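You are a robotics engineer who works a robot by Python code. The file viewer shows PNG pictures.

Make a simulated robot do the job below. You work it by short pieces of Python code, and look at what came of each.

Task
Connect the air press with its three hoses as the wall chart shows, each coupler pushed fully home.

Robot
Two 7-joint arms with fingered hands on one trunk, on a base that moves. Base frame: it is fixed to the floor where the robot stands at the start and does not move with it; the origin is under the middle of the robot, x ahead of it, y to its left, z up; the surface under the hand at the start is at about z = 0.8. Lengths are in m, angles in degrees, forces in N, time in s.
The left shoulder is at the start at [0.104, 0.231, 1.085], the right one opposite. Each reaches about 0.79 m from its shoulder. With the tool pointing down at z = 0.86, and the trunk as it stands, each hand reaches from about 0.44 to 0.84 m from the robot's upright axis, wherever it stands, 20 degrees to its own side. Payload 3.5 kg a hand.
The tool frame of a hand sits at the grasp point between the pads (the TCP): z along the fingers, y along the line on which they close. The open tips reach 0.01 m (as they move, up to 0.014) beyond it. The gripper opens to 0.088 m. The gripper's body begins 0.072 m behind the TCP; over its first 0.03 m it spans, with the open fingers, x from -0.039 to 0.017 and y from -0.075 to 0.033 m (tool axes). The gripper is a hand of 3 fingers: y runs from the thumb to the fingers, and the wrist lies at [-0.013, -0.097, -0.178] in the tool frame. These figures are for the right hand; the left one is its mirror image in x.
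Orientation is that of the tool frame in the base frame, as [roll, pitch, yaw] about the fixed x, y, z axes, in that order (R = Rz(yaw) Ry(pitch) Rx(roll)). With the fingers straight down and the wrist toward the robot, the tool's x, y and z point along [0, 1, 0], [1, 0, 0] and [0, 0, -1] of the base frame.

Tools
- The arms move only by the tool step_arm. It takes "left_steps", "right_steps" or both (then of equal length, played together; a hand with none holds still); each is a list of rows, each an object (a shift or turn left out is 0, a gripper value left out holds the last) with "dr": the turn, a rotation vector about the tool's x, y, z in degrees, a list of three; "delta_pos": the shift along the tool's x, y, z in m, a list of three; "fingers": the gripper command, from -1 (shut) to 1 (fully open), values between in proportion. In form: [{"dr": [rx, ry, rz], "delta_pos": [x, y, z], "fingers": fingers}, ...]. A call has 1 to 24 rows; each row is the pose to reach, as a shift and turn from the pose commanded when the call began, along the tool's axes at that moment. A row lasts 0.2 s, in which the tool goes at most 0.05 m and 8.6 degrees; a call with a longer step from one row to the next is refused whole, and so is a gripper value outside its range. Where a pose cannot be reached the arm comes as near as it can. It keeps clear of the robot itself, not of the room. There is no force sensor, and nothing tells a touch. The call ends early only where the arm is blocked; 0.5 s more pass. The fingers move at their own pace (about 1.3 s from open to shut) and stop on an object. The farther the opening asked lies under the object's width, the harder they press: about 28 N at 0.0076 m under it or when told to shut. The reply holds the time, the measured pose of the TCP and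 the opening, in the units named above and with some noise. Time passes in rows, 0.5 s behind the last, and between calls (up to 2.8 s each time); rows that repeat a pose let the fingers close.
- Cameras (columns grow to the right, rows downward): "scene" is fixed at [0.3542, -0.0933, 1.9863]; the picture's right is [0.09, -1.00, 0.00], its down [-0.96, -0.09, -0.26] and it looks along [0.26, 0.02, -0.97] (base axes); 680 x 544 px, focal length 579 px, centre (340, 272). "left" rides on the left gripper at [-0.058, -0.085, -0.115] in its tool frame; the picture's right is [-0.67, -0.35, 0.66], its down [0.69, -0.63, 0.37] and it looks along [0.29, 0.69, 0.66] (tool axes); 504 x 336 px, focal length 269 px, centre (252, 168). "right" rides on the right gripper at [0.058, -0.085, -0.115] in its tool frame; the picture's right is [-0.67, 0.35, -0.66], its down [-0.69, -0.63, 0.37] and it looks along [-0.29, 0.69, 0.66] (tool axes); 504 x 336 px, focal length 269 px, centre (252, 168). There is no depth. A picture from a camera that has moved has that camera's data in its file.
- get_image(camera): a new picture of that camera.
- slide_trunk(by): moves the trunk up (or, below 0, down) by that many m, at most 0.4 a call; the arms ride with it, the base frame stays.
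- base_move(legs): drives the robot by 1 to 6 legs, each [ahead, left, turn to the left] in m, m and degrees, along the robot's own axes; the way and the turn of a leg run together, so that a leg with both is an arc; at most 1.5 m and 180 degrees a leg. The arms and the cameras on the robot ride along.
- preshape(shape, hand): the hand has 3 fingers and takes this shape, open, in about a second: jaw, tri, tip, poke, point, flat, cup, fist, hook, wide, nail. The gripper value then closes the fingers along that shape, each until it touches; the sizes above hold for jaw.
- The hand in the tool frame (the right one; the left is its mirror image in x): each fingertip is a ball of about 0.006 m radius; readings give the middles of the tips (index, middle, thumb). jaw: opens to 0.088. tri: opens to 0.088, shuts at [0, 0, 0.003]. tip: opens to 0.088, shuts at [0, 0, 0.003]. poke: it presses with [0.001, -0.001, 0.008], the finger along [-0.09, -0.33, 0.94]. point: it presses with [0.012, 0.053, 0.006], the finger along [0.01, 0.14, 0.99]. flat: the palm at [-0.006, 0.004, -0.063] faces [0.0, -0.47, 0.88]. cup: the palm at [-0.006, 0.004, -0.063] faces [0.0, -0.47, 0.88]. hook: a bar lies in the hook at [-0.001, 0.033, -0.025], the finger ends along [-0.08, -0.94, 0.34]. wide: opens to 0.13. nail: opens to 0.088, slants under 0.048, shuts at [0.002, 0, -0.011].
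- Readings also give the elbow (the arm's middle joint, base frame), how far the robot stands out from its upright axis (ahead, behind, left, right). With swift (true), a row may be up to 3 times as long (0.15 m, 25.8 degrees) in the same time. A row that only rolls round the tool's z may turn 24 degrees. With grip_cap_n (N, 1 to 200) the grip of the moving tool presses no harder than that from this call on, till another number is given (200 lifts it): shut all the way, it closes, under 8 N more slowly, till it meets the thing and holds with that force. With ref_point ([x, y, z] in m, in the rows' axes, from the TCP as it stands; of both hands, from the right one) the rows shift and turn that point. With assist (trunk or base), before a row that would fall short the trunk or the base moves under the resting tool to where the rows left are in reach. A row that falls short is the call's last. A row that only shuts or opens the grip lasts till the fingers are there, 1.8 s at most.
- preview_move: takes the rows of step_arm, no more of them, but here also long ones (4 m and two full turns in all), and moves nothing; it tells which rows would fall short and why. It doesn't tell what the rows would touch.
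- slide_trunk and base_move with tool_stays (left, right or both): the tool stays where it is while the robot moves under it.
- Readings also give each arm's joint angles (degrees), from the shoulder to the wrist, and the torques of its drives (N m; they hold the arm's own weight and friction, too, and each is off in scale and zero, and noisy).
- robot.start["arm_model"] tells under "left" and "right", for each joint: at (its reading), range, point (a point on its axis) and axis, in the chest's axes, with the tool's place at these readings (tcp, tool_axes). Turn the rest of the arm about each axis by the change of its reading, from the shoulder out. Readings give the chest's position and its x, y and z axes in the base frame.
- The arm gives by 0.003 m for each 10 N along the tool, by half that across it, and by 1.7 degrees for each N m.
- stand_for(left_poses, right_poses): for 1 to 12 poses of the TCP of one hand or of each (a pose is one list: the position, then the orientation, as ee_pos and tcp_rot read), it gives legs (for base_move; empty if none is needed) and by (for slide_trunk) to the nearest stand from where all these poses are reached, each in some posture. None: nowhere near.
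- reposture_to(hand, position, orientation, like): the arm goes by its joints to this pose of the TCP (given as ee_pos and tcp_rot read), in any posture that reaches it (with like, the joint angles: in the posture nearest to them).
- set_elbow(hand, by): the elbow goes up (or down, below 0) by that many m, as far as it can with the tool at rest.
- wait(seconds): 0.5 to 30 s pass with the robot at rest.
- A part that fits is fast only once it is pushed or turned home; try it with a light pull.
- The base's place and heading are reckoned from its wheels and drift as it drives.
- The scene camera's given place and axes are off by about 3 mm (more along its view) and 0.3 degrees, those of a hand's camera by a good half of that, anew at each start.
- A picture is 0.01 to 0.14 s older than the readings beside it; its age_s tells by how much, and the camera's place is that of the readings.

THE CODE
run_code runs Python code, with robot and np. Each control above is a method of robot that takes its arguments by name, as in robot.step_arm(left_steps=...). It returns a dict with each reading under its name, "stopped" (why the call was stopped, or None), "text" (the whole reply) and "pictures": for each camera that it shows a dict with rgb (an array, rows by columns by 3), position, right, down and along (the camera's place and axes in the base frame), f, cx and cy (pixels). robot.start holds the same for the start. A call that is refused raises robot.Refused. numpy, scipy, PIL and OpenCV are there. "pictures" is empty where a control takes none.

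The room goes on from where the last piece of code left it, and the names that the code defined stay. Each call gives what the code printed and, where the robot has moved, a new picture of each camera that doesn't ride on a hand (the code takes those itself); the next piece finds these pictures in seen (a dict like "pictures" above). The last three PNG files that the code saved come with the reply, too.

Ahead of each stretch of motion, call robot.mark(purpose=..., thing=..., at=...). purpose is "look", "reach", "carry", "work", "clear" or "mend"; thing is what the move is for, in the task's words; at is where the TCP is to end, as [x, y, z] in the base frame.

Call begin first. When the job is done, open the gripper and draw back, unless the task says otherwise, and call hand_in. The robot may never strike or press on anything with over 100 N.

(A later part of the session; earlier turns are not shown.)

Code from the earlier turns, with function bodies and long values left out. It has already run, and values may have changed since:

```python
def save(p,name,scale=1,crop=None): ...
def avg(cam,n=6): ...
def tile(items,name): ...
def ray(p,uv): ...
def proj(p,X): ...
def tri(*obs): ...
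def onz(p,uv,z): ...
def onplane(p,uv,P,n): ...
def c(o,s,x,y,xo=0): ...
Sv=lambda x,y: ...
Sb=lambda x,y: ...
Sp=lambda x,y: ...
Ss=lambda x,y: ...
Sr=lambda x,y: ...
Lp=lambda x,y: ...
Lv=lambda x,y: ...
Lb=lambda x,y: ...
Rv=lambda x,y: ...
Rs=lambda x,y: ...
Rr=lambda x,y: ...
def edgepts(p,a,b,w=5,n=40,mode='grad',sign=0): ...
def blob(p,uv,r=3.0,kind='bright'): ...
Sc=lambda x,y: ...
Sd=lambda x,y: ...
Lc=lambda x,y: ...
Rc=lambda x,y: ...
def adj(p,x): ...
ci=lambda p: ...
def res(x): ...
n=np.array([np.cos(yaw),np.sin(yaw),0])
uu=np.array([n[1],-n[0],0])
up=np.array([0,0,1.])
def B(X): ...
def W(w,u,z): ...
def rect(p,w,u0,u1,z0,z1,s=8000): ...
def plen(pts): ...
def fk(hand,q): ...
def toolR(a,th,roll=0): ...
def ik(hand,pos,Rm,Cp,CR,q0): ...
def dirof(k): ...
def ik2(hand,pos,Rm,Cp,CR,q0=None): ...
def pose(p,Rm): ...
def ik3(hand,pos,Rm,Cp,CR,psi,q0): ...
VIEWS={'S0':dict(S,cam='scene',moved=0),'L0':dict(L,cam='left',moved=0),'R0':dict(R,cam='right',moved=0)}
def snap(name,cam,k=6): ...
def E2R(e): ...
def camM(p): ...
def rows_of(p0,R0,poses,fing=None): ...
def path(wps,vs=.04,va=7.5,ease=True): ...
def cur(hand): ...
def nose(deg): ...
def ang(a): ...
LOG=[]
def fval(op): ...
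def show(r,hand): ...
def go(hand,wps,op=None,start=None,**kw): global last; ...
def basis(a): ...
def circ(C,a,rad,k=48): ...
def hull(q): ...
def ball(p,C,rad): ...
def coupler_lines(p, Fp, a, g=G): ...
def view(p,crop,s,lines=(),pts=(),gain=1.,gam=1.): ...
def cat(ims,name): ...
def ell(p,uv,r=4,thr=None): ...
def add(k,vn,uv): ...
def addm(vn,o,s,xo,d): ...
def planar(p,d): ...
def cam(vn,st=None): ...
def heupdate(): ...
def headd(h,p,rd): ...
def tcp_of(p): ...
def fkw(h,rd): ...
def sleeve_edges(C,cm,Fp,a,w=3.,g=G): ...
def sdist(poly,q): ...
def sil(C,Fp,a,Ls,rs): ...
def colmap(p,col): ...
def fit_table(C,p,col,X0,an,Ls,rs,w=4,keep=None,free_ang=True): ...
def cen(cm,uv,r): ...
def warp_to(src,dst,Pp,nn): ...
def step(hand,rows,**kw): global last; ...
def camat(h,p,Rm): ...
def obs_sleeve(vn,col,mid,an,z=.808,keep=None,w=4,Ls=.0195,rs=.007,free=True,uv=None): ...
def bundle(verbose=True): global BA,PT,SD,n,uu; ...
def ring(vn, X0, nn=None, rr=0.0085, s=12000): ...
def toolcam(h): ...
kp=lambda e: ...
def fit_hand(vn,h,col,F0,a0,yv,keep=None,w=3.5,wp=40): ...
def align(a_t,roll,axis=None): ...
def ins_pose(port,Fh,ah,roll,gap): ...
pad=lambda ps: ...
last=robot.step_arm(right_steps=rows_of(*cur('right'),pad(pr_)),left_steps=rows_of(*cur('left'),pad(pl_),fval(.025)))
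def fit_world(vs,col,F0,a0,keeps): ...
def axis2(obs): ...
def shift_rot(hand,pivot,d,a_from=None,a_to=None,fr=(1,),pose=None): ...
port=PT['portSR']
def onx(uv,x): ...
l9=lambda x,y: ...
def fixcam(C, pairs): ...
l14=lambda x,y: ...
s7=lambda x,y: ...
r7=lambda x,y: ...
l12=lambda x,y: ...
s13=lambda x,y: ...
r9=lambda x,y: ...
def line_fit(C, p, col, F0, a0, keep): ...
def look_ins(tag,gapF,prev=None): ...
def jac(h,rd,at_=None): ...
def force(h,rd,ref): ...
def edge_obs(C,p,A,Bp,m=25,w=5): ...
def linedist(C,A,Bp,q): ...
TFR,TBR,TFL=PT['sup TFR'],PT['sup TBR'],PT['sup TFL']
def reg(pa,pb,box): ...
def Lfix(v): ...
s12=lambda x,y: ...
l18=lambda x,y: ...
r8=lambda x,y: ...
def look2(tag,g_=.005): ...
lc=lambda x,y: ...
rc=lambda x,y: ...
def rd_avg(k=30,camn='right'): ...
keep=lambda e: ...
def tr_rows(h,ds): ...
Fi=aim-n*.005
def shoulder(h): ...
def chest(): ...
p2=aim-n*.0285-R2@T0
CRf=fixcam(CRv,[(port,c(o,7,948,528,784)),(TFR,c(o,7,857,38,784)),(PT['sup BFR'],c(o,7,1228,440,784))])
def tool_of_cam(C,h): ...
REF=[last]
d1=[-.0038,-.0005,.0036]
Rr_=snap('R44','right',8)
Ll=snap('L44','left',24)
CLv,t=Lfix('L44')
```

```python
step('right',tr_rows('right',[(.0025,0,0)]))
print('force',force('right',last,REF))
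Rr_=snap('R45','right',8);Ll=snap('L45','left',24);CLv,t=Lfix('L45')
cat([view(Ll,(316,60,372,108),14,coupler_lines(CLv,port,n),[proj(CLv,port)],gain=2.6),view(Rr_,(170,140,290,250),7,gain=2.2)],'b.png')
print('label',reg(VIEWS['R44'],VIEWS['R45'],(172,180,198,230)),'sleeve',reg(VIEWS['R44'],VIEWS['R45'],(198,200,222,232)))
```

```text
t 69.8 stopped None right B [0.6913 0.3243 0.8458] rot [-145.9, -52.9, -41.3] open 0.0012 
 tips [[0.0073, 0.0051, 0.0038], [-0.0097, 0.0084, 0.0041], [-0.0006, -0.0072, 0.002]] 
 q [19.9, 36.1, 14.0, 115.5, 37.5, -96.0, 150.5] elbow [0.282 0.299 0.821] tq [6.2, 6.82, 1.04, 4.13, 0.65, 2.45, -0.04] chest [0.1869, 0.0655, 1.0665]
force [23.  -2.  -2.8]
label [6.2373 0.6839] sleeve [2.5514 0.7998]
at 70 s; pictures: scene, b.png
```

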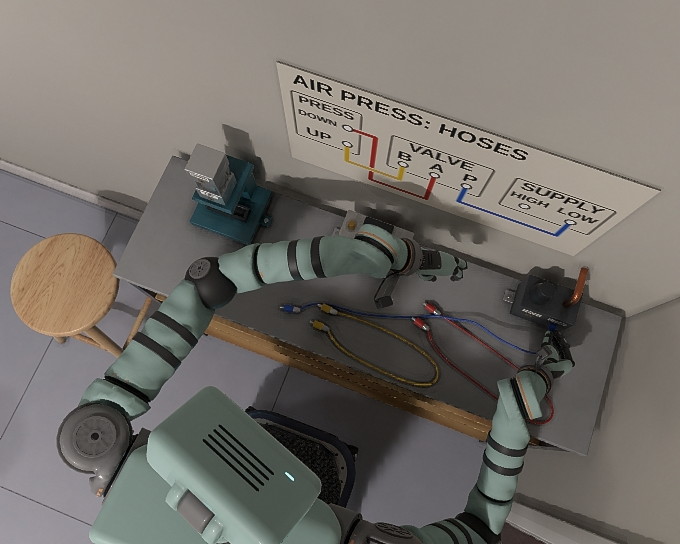

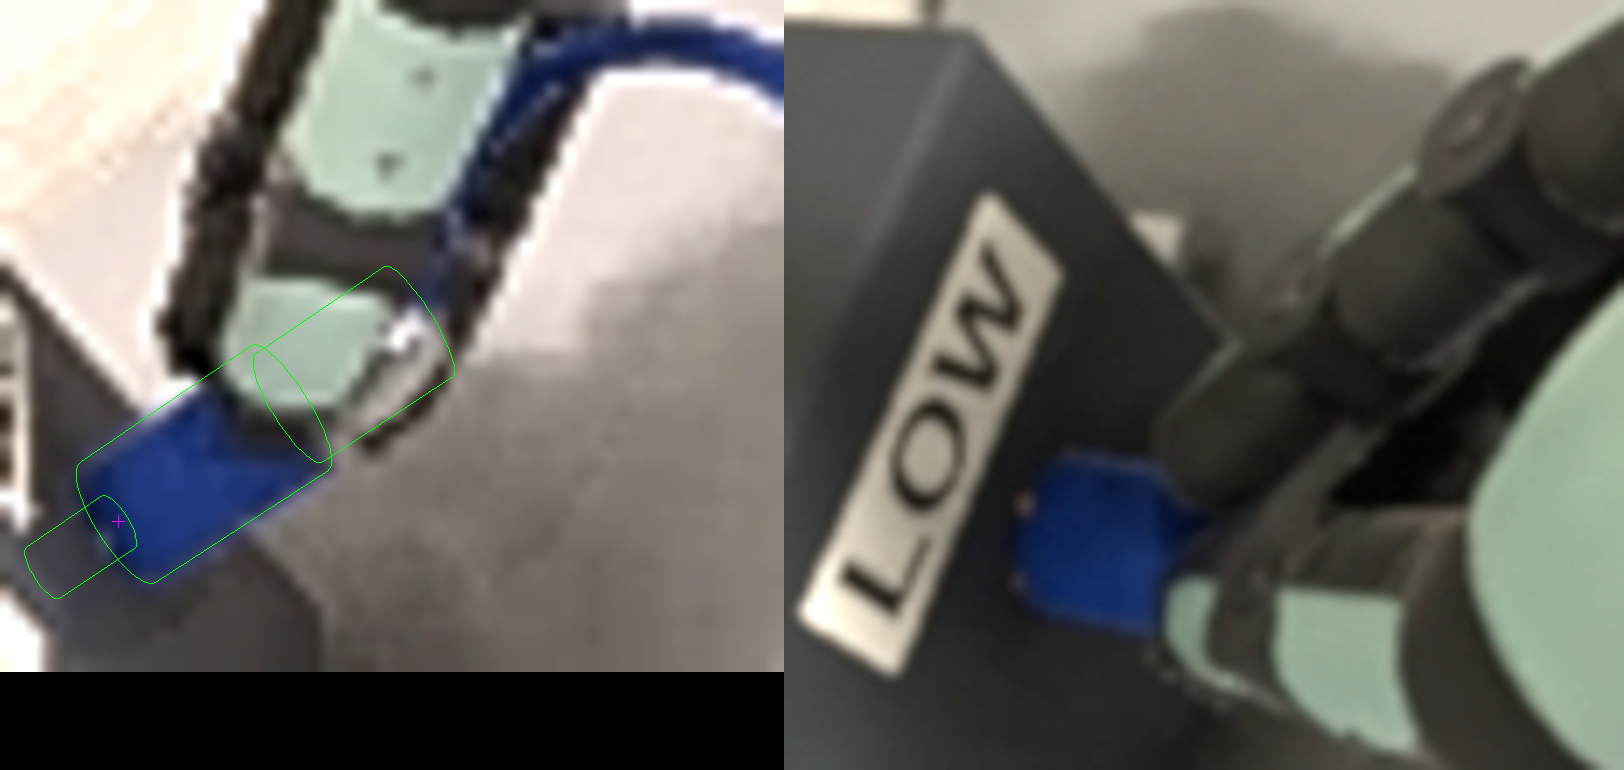

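```python
step('right',tr_rows('right',[(.001,0,0),(.0035,0,0)]),grip_cap_n=200)
print('force',force('right',last,REF))
Rr_=snap('R46','right',12);Ll=snap('L46','left',24);CLv,t=Lfix('L46')
cat([view(Ll,(316,60,372,108),14,coupler_lines(CLv,port,n),[proj(CLv,port)],gain=2.6),view(Rr_,(170,140,290,250),7,gain=2.2)],'b.png')
cat([view(VIEWS[v],(190,195,230,235),14,gain=2.6) for v in ('R44','R45','R46')],'a.png')
```

```text
t 70.7 stopped None right B [0.6929 0.3226 0.8485] rot [-145.6, -53.2, -41.3] open 0.0 
 tips [[0.0048, -0.0036, 0.0], [-0.0123, 0.0109, 0.0054], [-0.0029, -0.0028, 0.0009]] 
 q [20.5, 36.2, 13.8, 114.8, 37.3, -95.6, 150.3] elbow [0.285 0.302 0.82 ] tq [3.66, 5.07, 0.46, 0.47, 0.57, 0.97, -0.06] chest [0.186, 0.065, 1.0661]
force [ 21.8   1.9 -10.5]
at 71 s; pictures: scene, b.png, a.png
```

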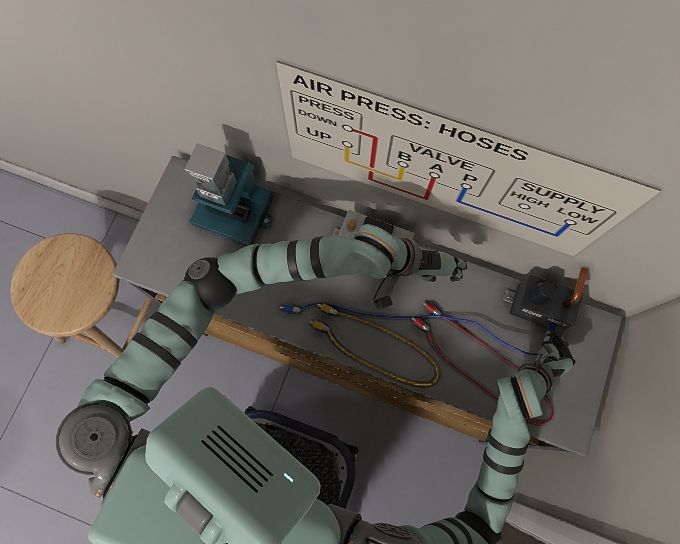

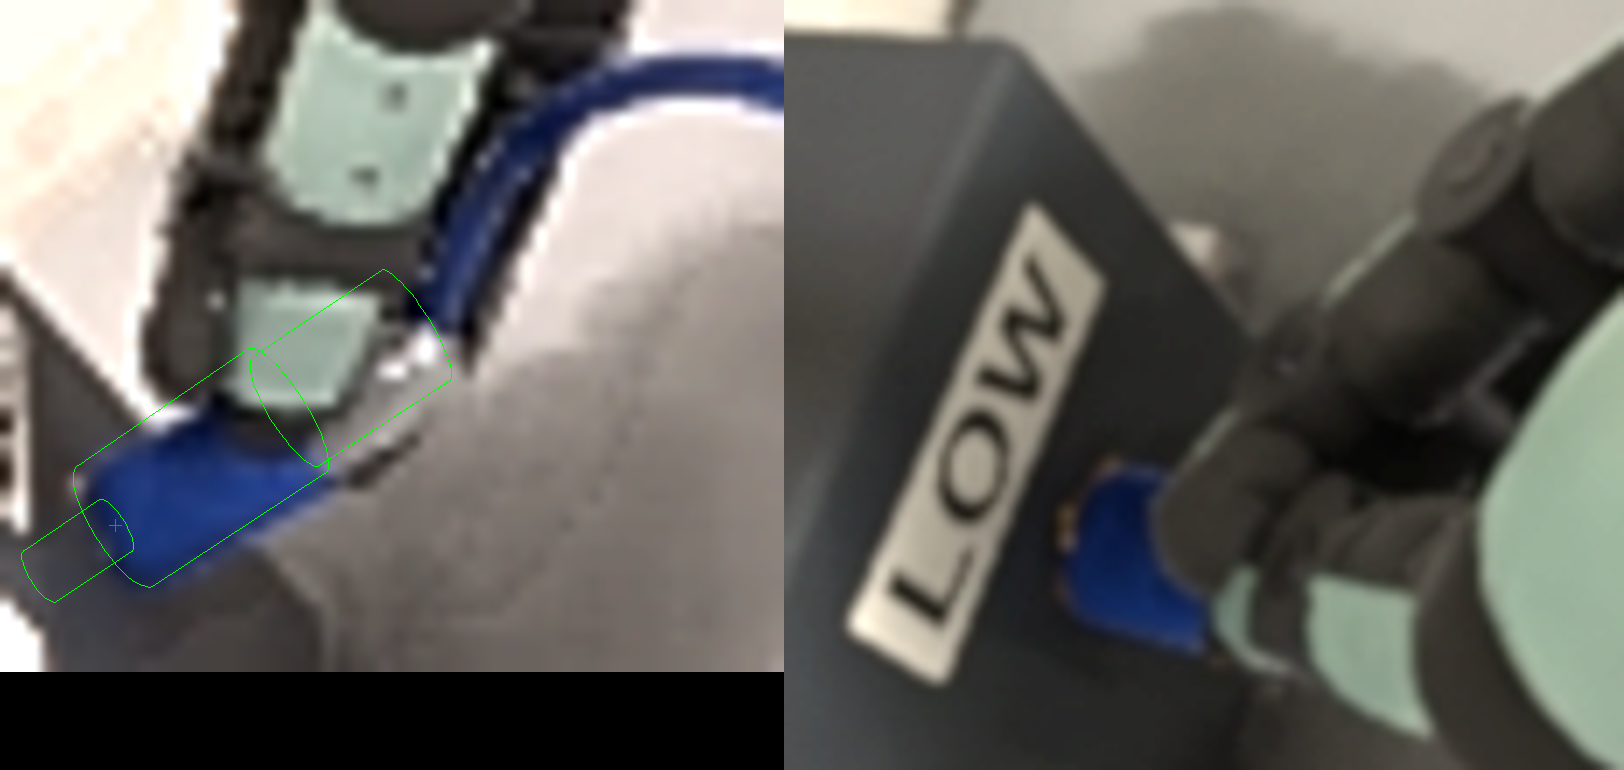

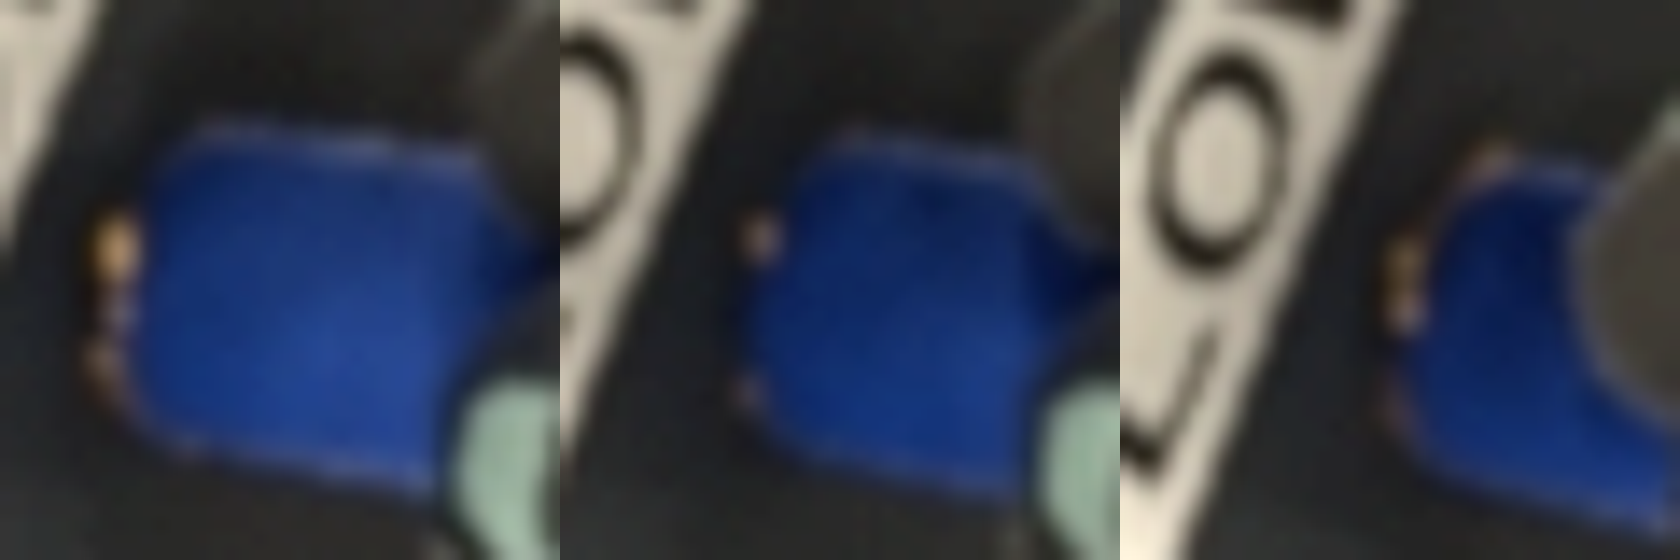

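```python
rows=tr_rows('right',[(-.004,0,0),(-.009,0,-.0005),(-.0115,.0005,-.0015)])
for r_ in rows:r_['fingers']=fval(.022)
step('right',rows,grip_cap_n=10)
REF=[last]
Rr_=snap('R47','right',12);Ll=snap('L47','left',30);CLv,t=Lfix('L47')
cat([view(Ll,(316,60,372,108),14,coupler_lines(CLv,port,n),[proj(CLv,port)],gain=2.6),view(Rr_,(170,140,290,250),7,gain=2.2)],'b.png')
```

```text
t 71.8 stopped None right B [0.6886 0.3224 0.8433] rot [-145.4, -53.1, -41.3] open 0.016 
 tips [[0.0053, 0.001, -0.0022], [-0.0125, 0.018, 0.004], [-0.0031, -0.0133, 0.0007]] 
 q [18.6, 36.6, 13.9, 116.4, 37.7, -95.0, 150.9] elbow [0.274 0.303 0.824] tq [2.67, 7.81, 3.63, 2.52, -0.24, -0.2, 0.03] chest [0.1895, 0.065, 1.0656]
at 72 s; pictures: scene, b.png
```

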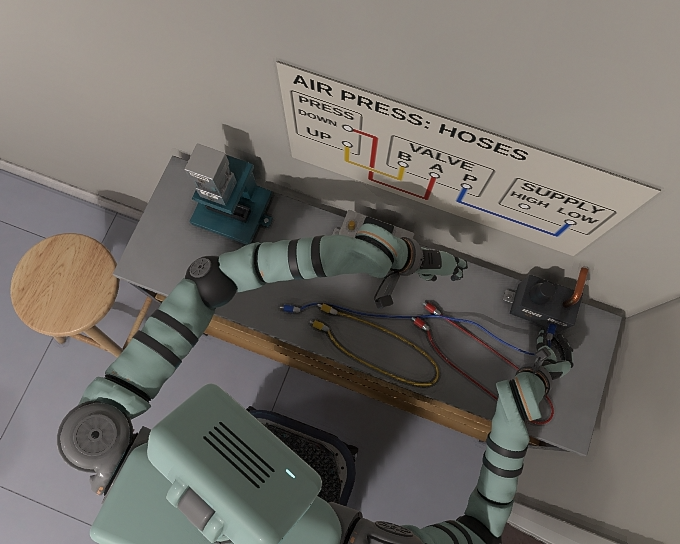

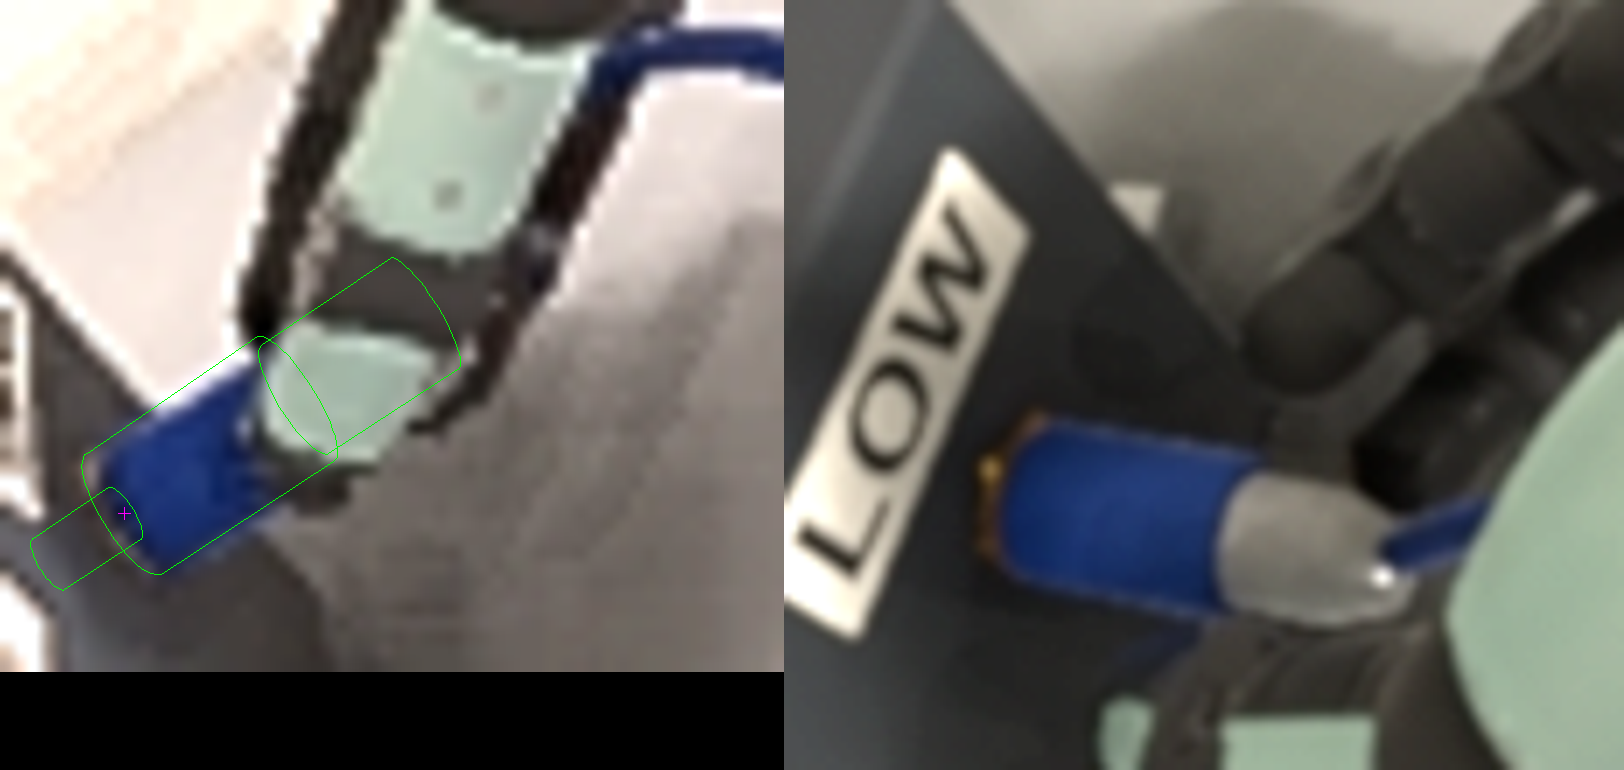

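```python
def homog_gap(vn,vref,Cref,box):
    pass
# label corners as landmarks, from the fixed view R41
o=(170,140)
LAB=[onplane(CRf,c(o,7,x,y,784),W(.7133,0,0),n) for x,y in ((864,190),(947,270))]
print(B(LAB))
CRv=cam('R47')
C47=fixcam(CRv,[(LAB[0],c(o,7,950,146,784)),(LAB[1],c(o,7,1033,236,784))])
Fx,ax,e=line_fit(C47,VIEWS['R47'],'b',port-n*.001,n,None)
Fl,al,el=line_fit(CLv,VIEWS['L47'],'b',port-n*.001,n,lambda e:e[:,0]<334)
print(B(Fx-port),B(Fl-port))
hexv=np.array([port+.0082*(uu*np.cos(t_)+up*np.sin(t_)) for t_ in np.radians(np.arange(7)*60)])
cat([view(VIEWS['R47'],(185,185,270,240),14,coupler_lines(C47,port,n)[:1],gain=2.6)],'a.png')
cat([view(VIEWS['R41'],(185,190,270,245),14,[proj(CRf,hexv)],gain=2.6)],'b.png')
```

```text
[[0.7133 0.3408 0.8701]
 [0.7133 0.3408 0.8566]]
cam fix mm [-2.3 -1.4  0. ] [ 0.07 -0.1   0.01] res [ 0.1  0.3 -0.3 -0.4]
[-0.0007  0.0003  0.0001] [-0.0017 -0.0003 -0.0005]
at 72 s; pictures: a.png, b.png
```

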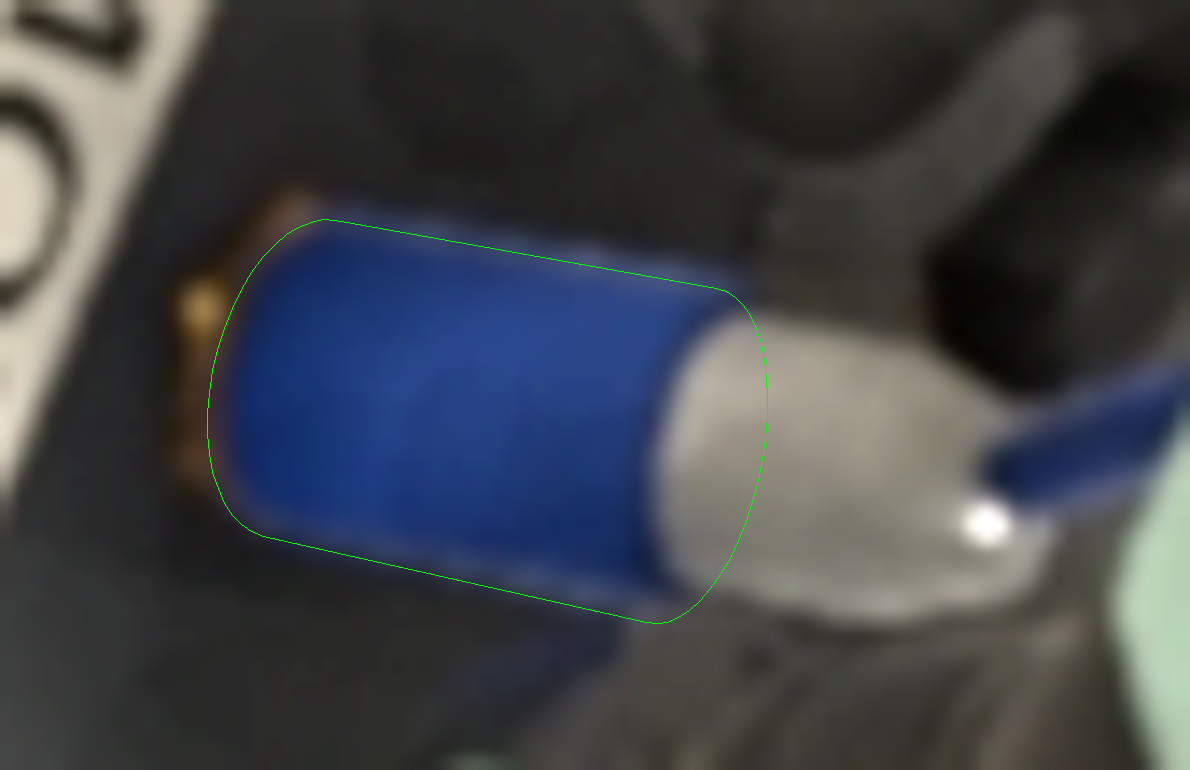

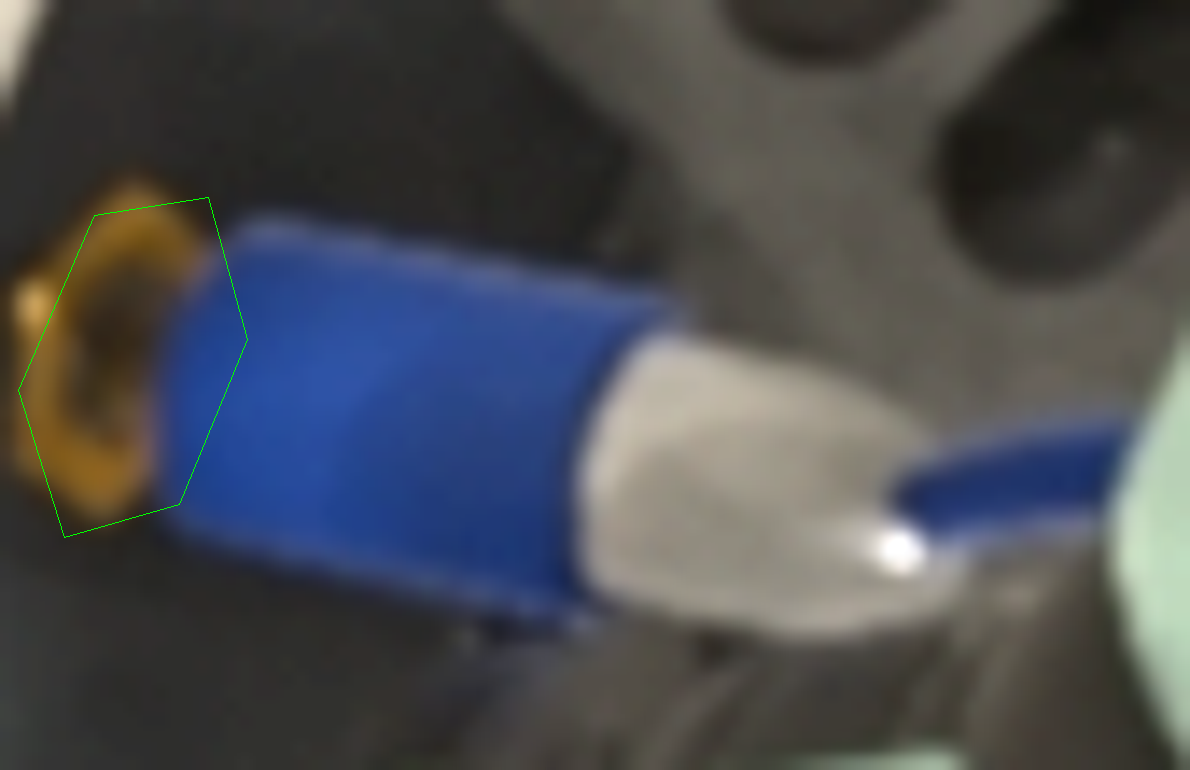

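```python
pt,Rt=tool_of_cam(C47,'right');print(B(pt))
a_,f_=axis2([(C47,proj(C47,Fx),proj(C47,Fx-ax*.02)),(CLv,c((316,60),14,122,515),c((316,60),14,300,412))])
print(B(a_),B(f_(.7115)-port),B(f_(.677)-port))
T1=np.array([-.0015,0.0,.003])
Pg=port-n*(.0008+.035)+uu*.0006-up*.0018
R3_=toolR(nose(2),68,16);p3=Pg-R3_@T1
ps=path([(pt,Rt),(p3,R3_)],va=6,ease=False);rows=rows_of(pt,Rt,ps);print(len(rows),B(p3-pt))
rows+=[dict(rows[-1],fingers=-1)]*2
pv=robot.preview_move(right_steps=rows);print(pv['text'][:100])
if 'every row' in pv['text']:
    step('right',rows,grip_cap_n=14)
    print('force',force('right',last,REF))
    Rr_=snap('R48','right',12);Ll=snap('L48','left',30);CLv,t=Lfix('L48')
    cat([view(Ll,(316,60,372,108),14,coupler_lines(CLv,port,n),[proj(CLv,port)],gain=2.6),view(Rr_,(170,140,290,250),7,gain=2.2)],'b.png')
```

```text
[0.6904 0.3244 0.8413]
[ 0.9935 -0.0466  0.1042] [-0.001   0.0004 -0.0003] [-0.0355  0.002  -0.0039]
2 [-0.0158 -0.0006  0.0006]
every row is in reach
right fingertips at the last pose, as now bent (base frame): [[0.561, -0.515, 
t 74.4 stopped None right B [0.6701 0.3224 0.8428] rot [-142.3, -63.0, -48.3] open 0.0 
 tips [[0.0058, 0.003, 0.0043], [-0.0096, -0.0022, 0.0032], [0.0003, -0.0058, 0.0045]] 
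 q [13.3, 28.0, 14.4, 120.8, 18.8, -83.2, 149.4] elbow [0.24  0.268 0.792] tq [2.81, 6.85, 2.63, 4.38, -0.18, 0.18, -0.03] chest [0.1894, 0.0646, 1.0657]
force [-4.1 -3.6  2.8]
at 74 s; pictures: scene, b.png
```

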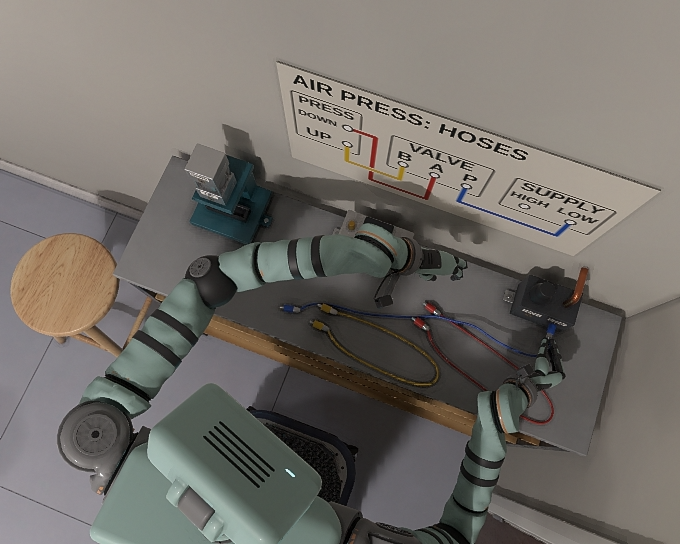

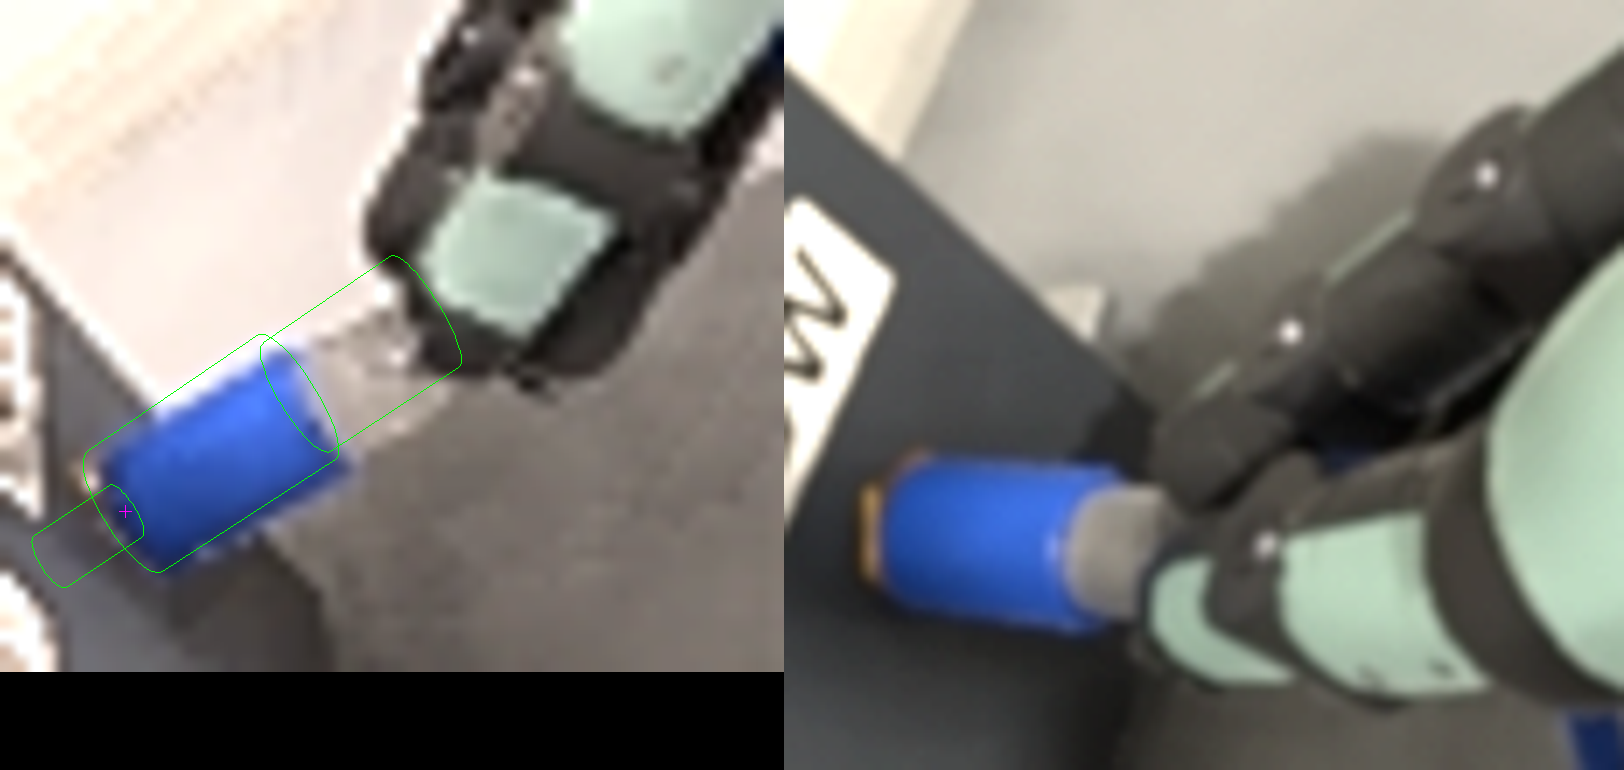

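```python
REF=[last]
step('right',tr_rows('right',[(.005,0,.0003),(.010,0,.0005),(.014,0,.0005)]),grip_cap_n=200)
print('force',force('right',last,REF))
Rr_=snap('R49','right',12);Ll=snap('L49','left',30);CLv,t=Lfix('L49')
cat([view(Ll,(316,60,372,108),14,coupler_lines(CLv,port,n),[proj(CLv,port)],gain=2.6),view(Rr_,(170,140,290,250),7,gain=2.2)],'b.png')
```

```text
t 75.5 stopped None right B [0.6834 0.3203 0.8455] rot [-142.8, -63.1, -48.0] open 0.0 
 tips [[0.0036, 0.0003, 0.0027], [-0.0085, -0.0094, -0.0005], [-0.0006, 0.0, 0.0016]] 
 q [15.8, 27.9, 13.9, 118.3, 18.3, -83.2, 149.0] elbow [0.252 0.268 0.792] tq [2.57, 6.94, 2.35, 1.32, -0.01, 0.0, -0.07] chest [0.1879, 0.067, 1.0665]
force [ 9.   3.7 -5.5]
at 76 s; pictures: scene, b.png
```

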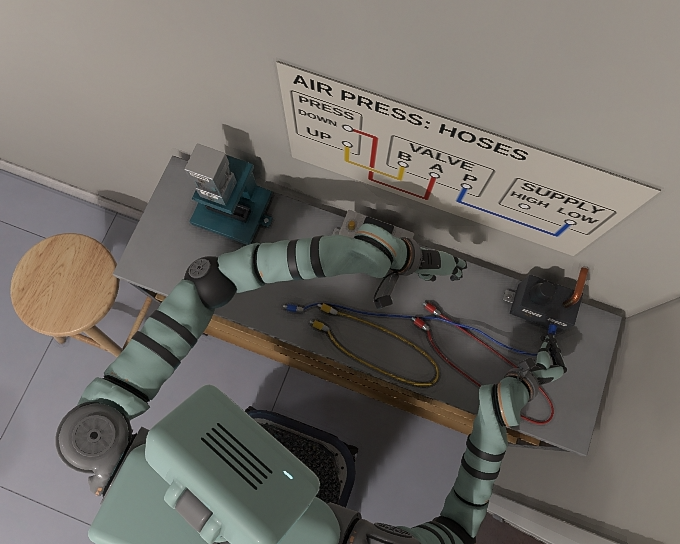

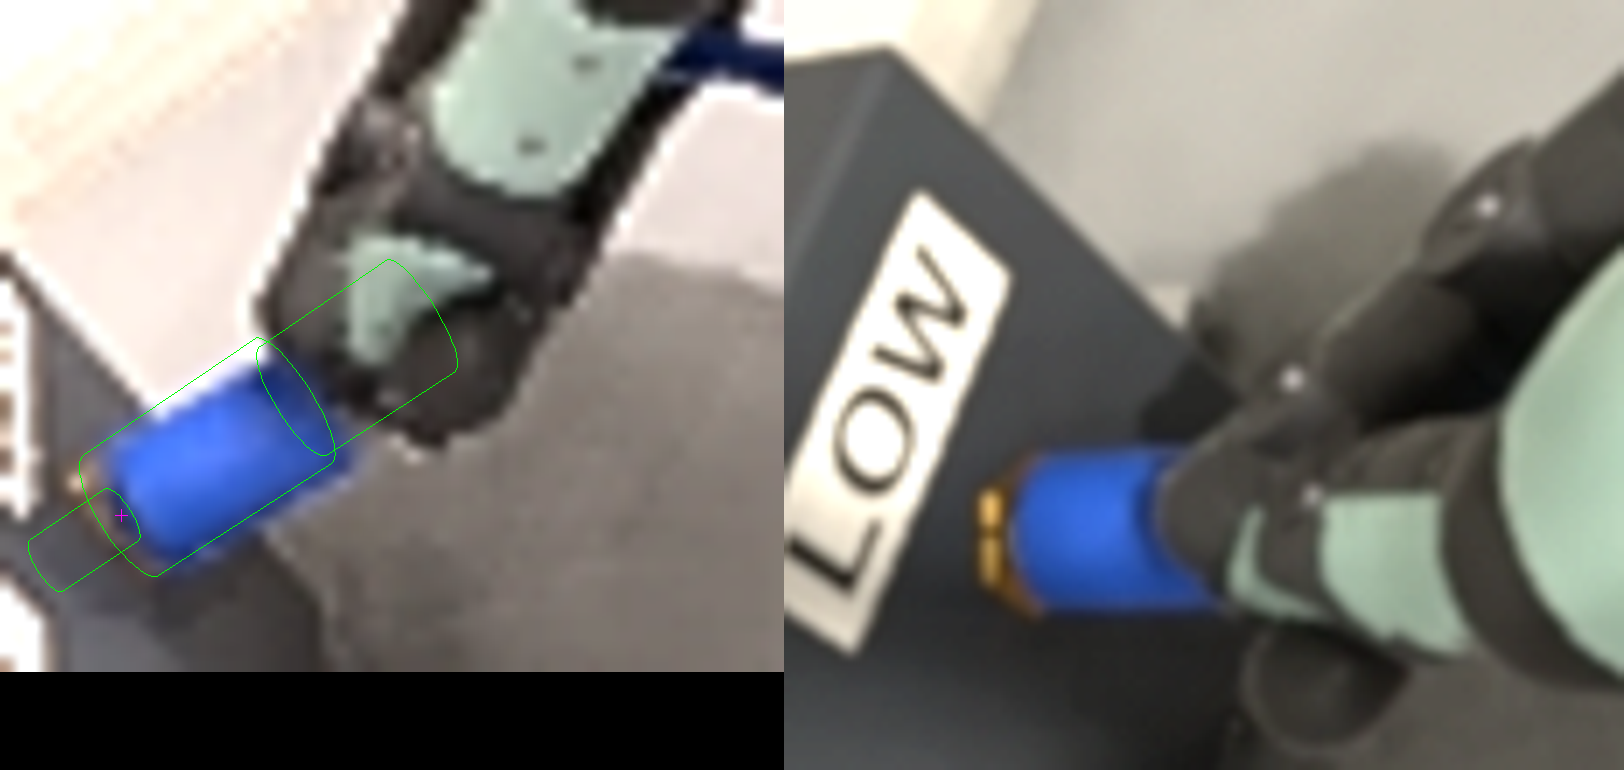

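```python
robot.mark(purpose='mend',thing='blue hose coupler in SUPPLY LOW',at=[float(v) for v in port-n*.027])
rows=tr_rows('right',[(-.002,0,0),(-.003,.001,0),(-.003,.002,-.001),(-.003,.002,-.002)])
for r_ in rows:r_['fingers']=fval(.024)
step('right',rows,grip_cap_n=12)
REF=[last]
Rr_=snap('R50','right',12);Ll=snap('L50','left',30);CLv,t=Lfix('L50')
cat([view(Ll,(316,60,372,108),14,coupler_lines(CLv,port,n),[proj(CLv,port)],gain=2.6),view(Rr_,(170,140,290,250),7,gain=2.2)],'b.png')
```

```text
t 76.9 stopped None right B [0.68   0.319  0.8445] rot [-142.7, -62.9, -48.0] open 0.027 
 tips [[0.0052, 0.0213, 0.0026], [-0.0088, 0.0102, -0.0027], [-0.0003, -0.0192, 0.0014]] 
 q [15.3, 27.7, 14.2, 118.7, 18.5, -83.1, 148.9] elbow [0.25  0.266 0.794] tq [1.89, 8.28, 5.17, 0.36, -0.98, -0.65, 0.06] chest [0.1879, 0.0677, 1.0661]
at 77 s; pictures: scene, b.png
```

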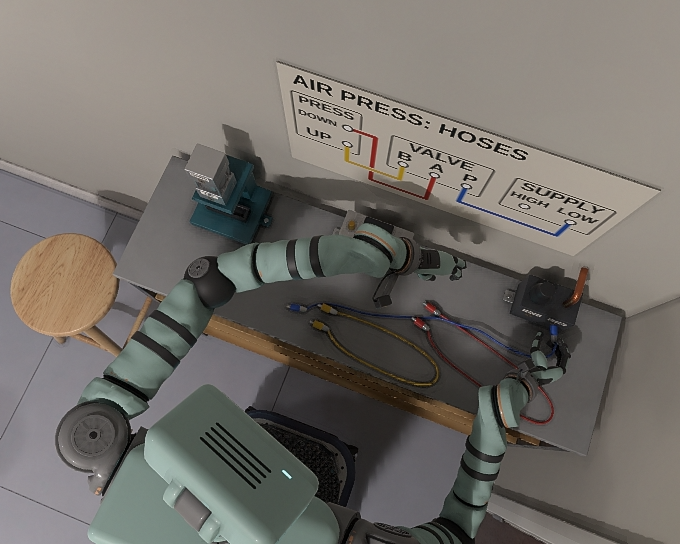

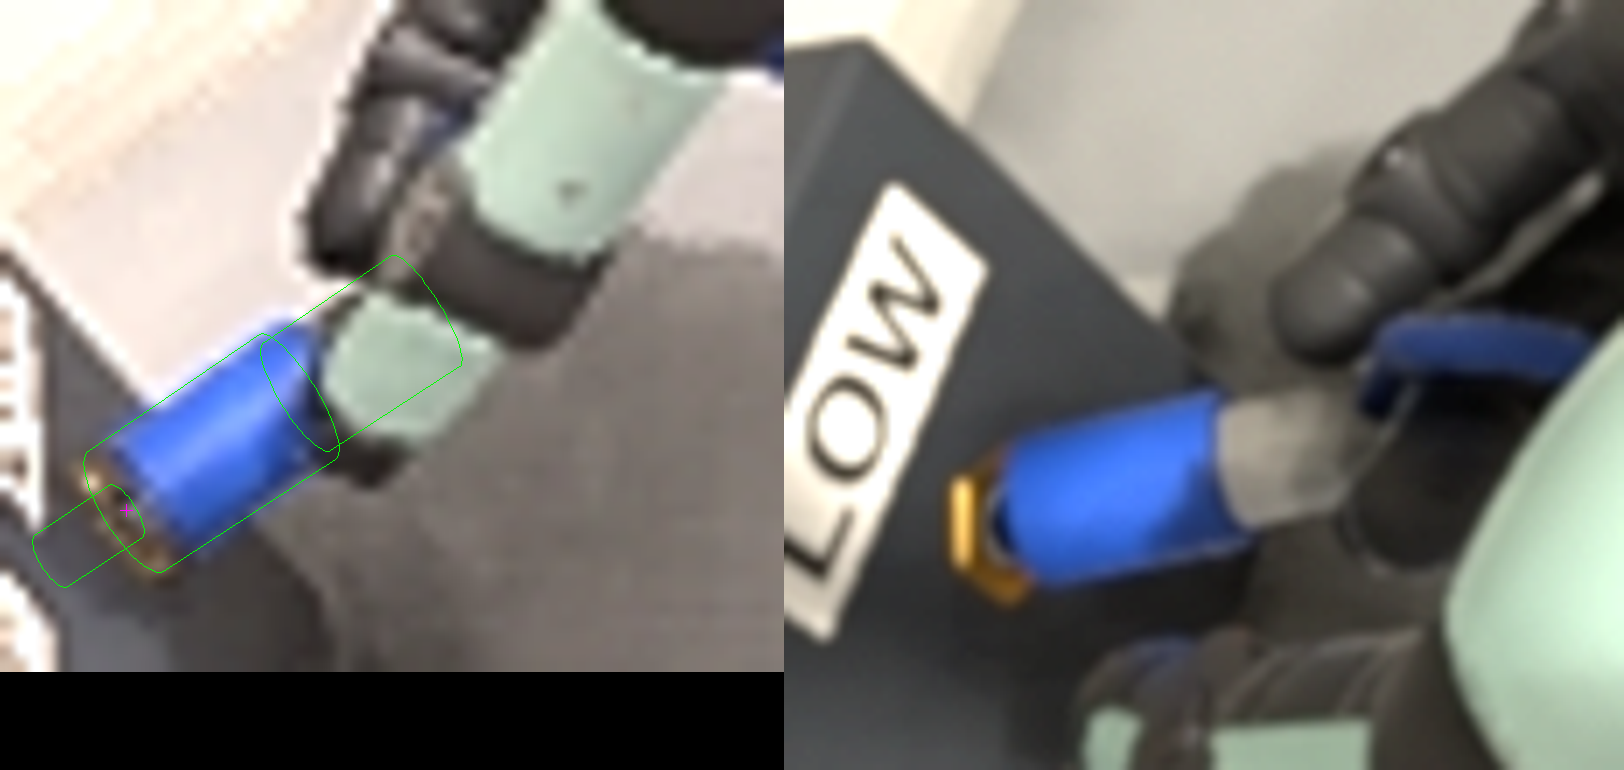

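```python
CRv=cam('R50')
C50=fixcam(CRv,[(LAB[0],c(o,7,893,181,784)),(LAB[1],c(o,7,990,270,784)),(TFR,c(o,7,865,38,784))])
pt,Rt=tool_of_cam(C50,'right');print(B(pt))
a_,f_=axis2([(C50,c(o,7,1030,510,784),c(o,7,1235,465,784)),(CLv,c((316,60),14,152,487),c((316,60),14,320,375))])
print(B(a_),ang(a_),B(f_(.7095)-port),B(f_(.678)-port))
for v in last['right_fingertips']:print('tip',B(pt+Rt@np.array(v)-port))
print(force('right',last,[LOG[-3]]))
cat([view(VIEWS['R50'],(0,0,504,336),3,gain=1.8)],'a.png')
```

```text
cam fix mm [-1.6 -1.8  1. ] [ 0.08 -0.08  0.06] res [-0.1  0.2 -0.7 -0.5  0.7  0.2]
[0.6818 0.3214 0.8449]
[ 0.9081 -0.3605  0.2129] 21.648666686554016 [-0.003   0.0025 -0.0008] [-0.0345  0.015  -0.0082]
tip [-0.0257  0.0203  0.0014]
tip [-0.0363  0.007  -0.0061]
tip [-0.0302 -0.0197  0.0081]
[ 8.5  9.7 -5. ]
at 77 s; pictures: a.png
```

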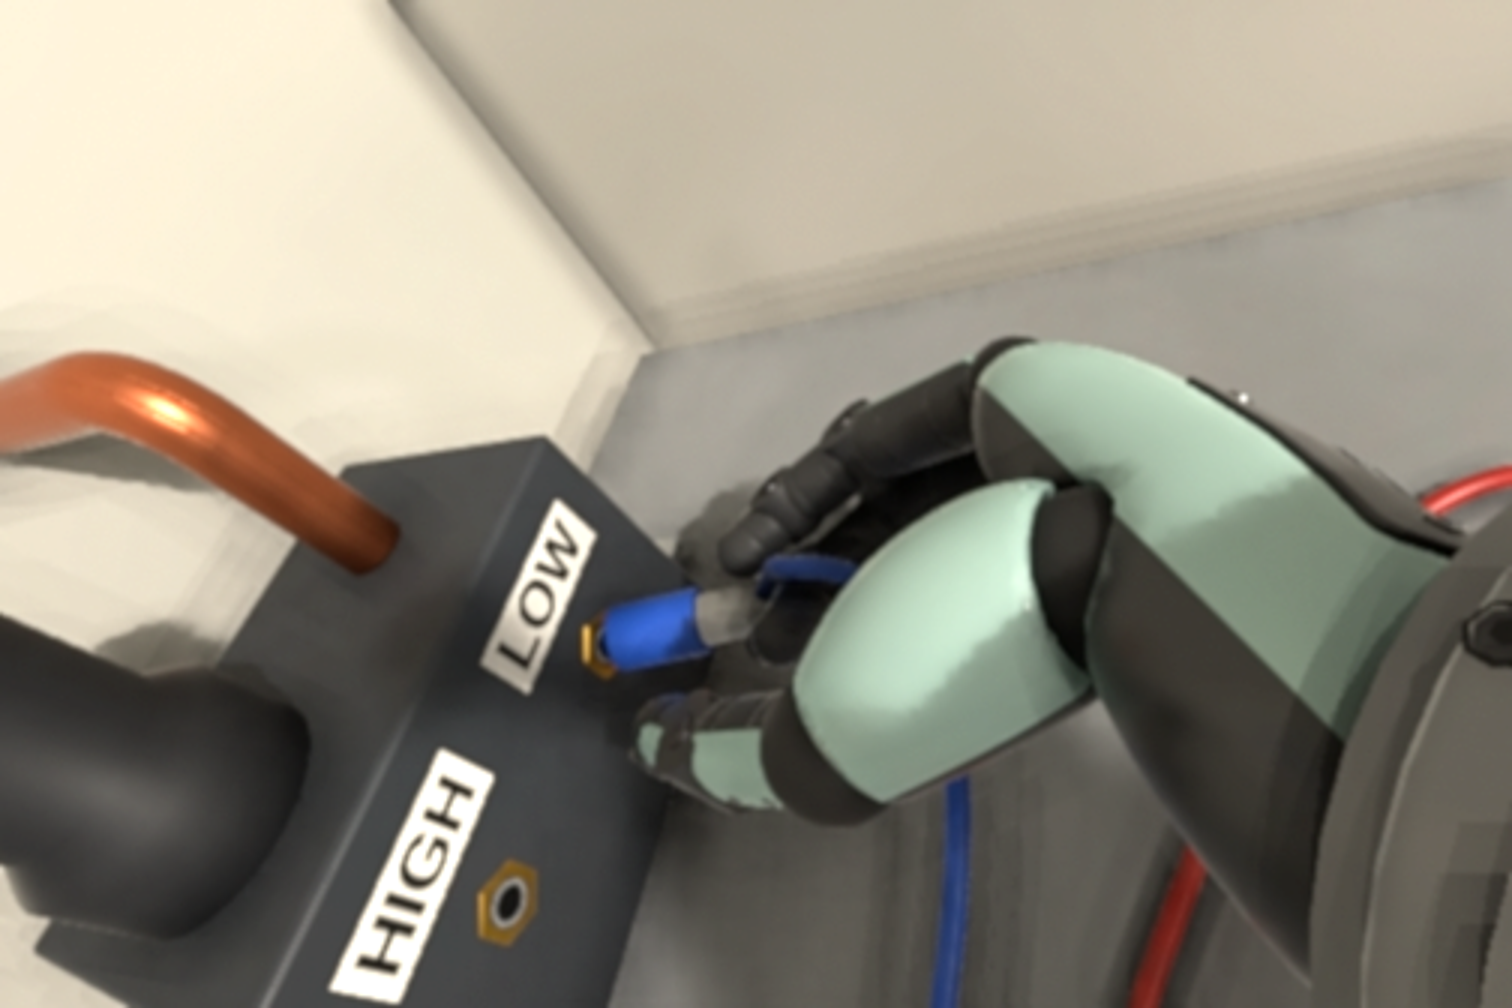

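```python
step('right',tr_rows('right',[(-.006,-.001,-.002),(-.012,.000,-.004),(-.014,.001,-.004)]))
REF=[last]
Rr_=snap('R51','right',12);Ll=snap('L51','left',30);CLv,t=Lfix('L51')
cat([view(Ll,(316,50,382,108),12,coupler_lines(CLv,port,n),[proj(CLv,port)],gain=2.6),view(Rr_,(160,140,290,250),7,gain=2.2)],'b.png')
```

```text
t 78.0 stopped None right B [0.6699 0.3259 0.837 ] rot [-142.5, -63.0, -48.3] open 0.0269 
 tips [[0.005, 0.0172, 0.0022], [-0.0096, 0.0186, 0.0024], [-0.0003, -0.0192, 0.0014]] 
 q [12.5, 27.4, 14.9, 120.4, 18.3, -81.6, 148.4] elbow [0.24  0.268 0.793] tq [2.91, 7.46, 3.03, 4.88, -0.09, 0.31, -0.04] chest [0.1894, 0.064, 1.0658]
at 78 s; pictures: scene, b.png
```

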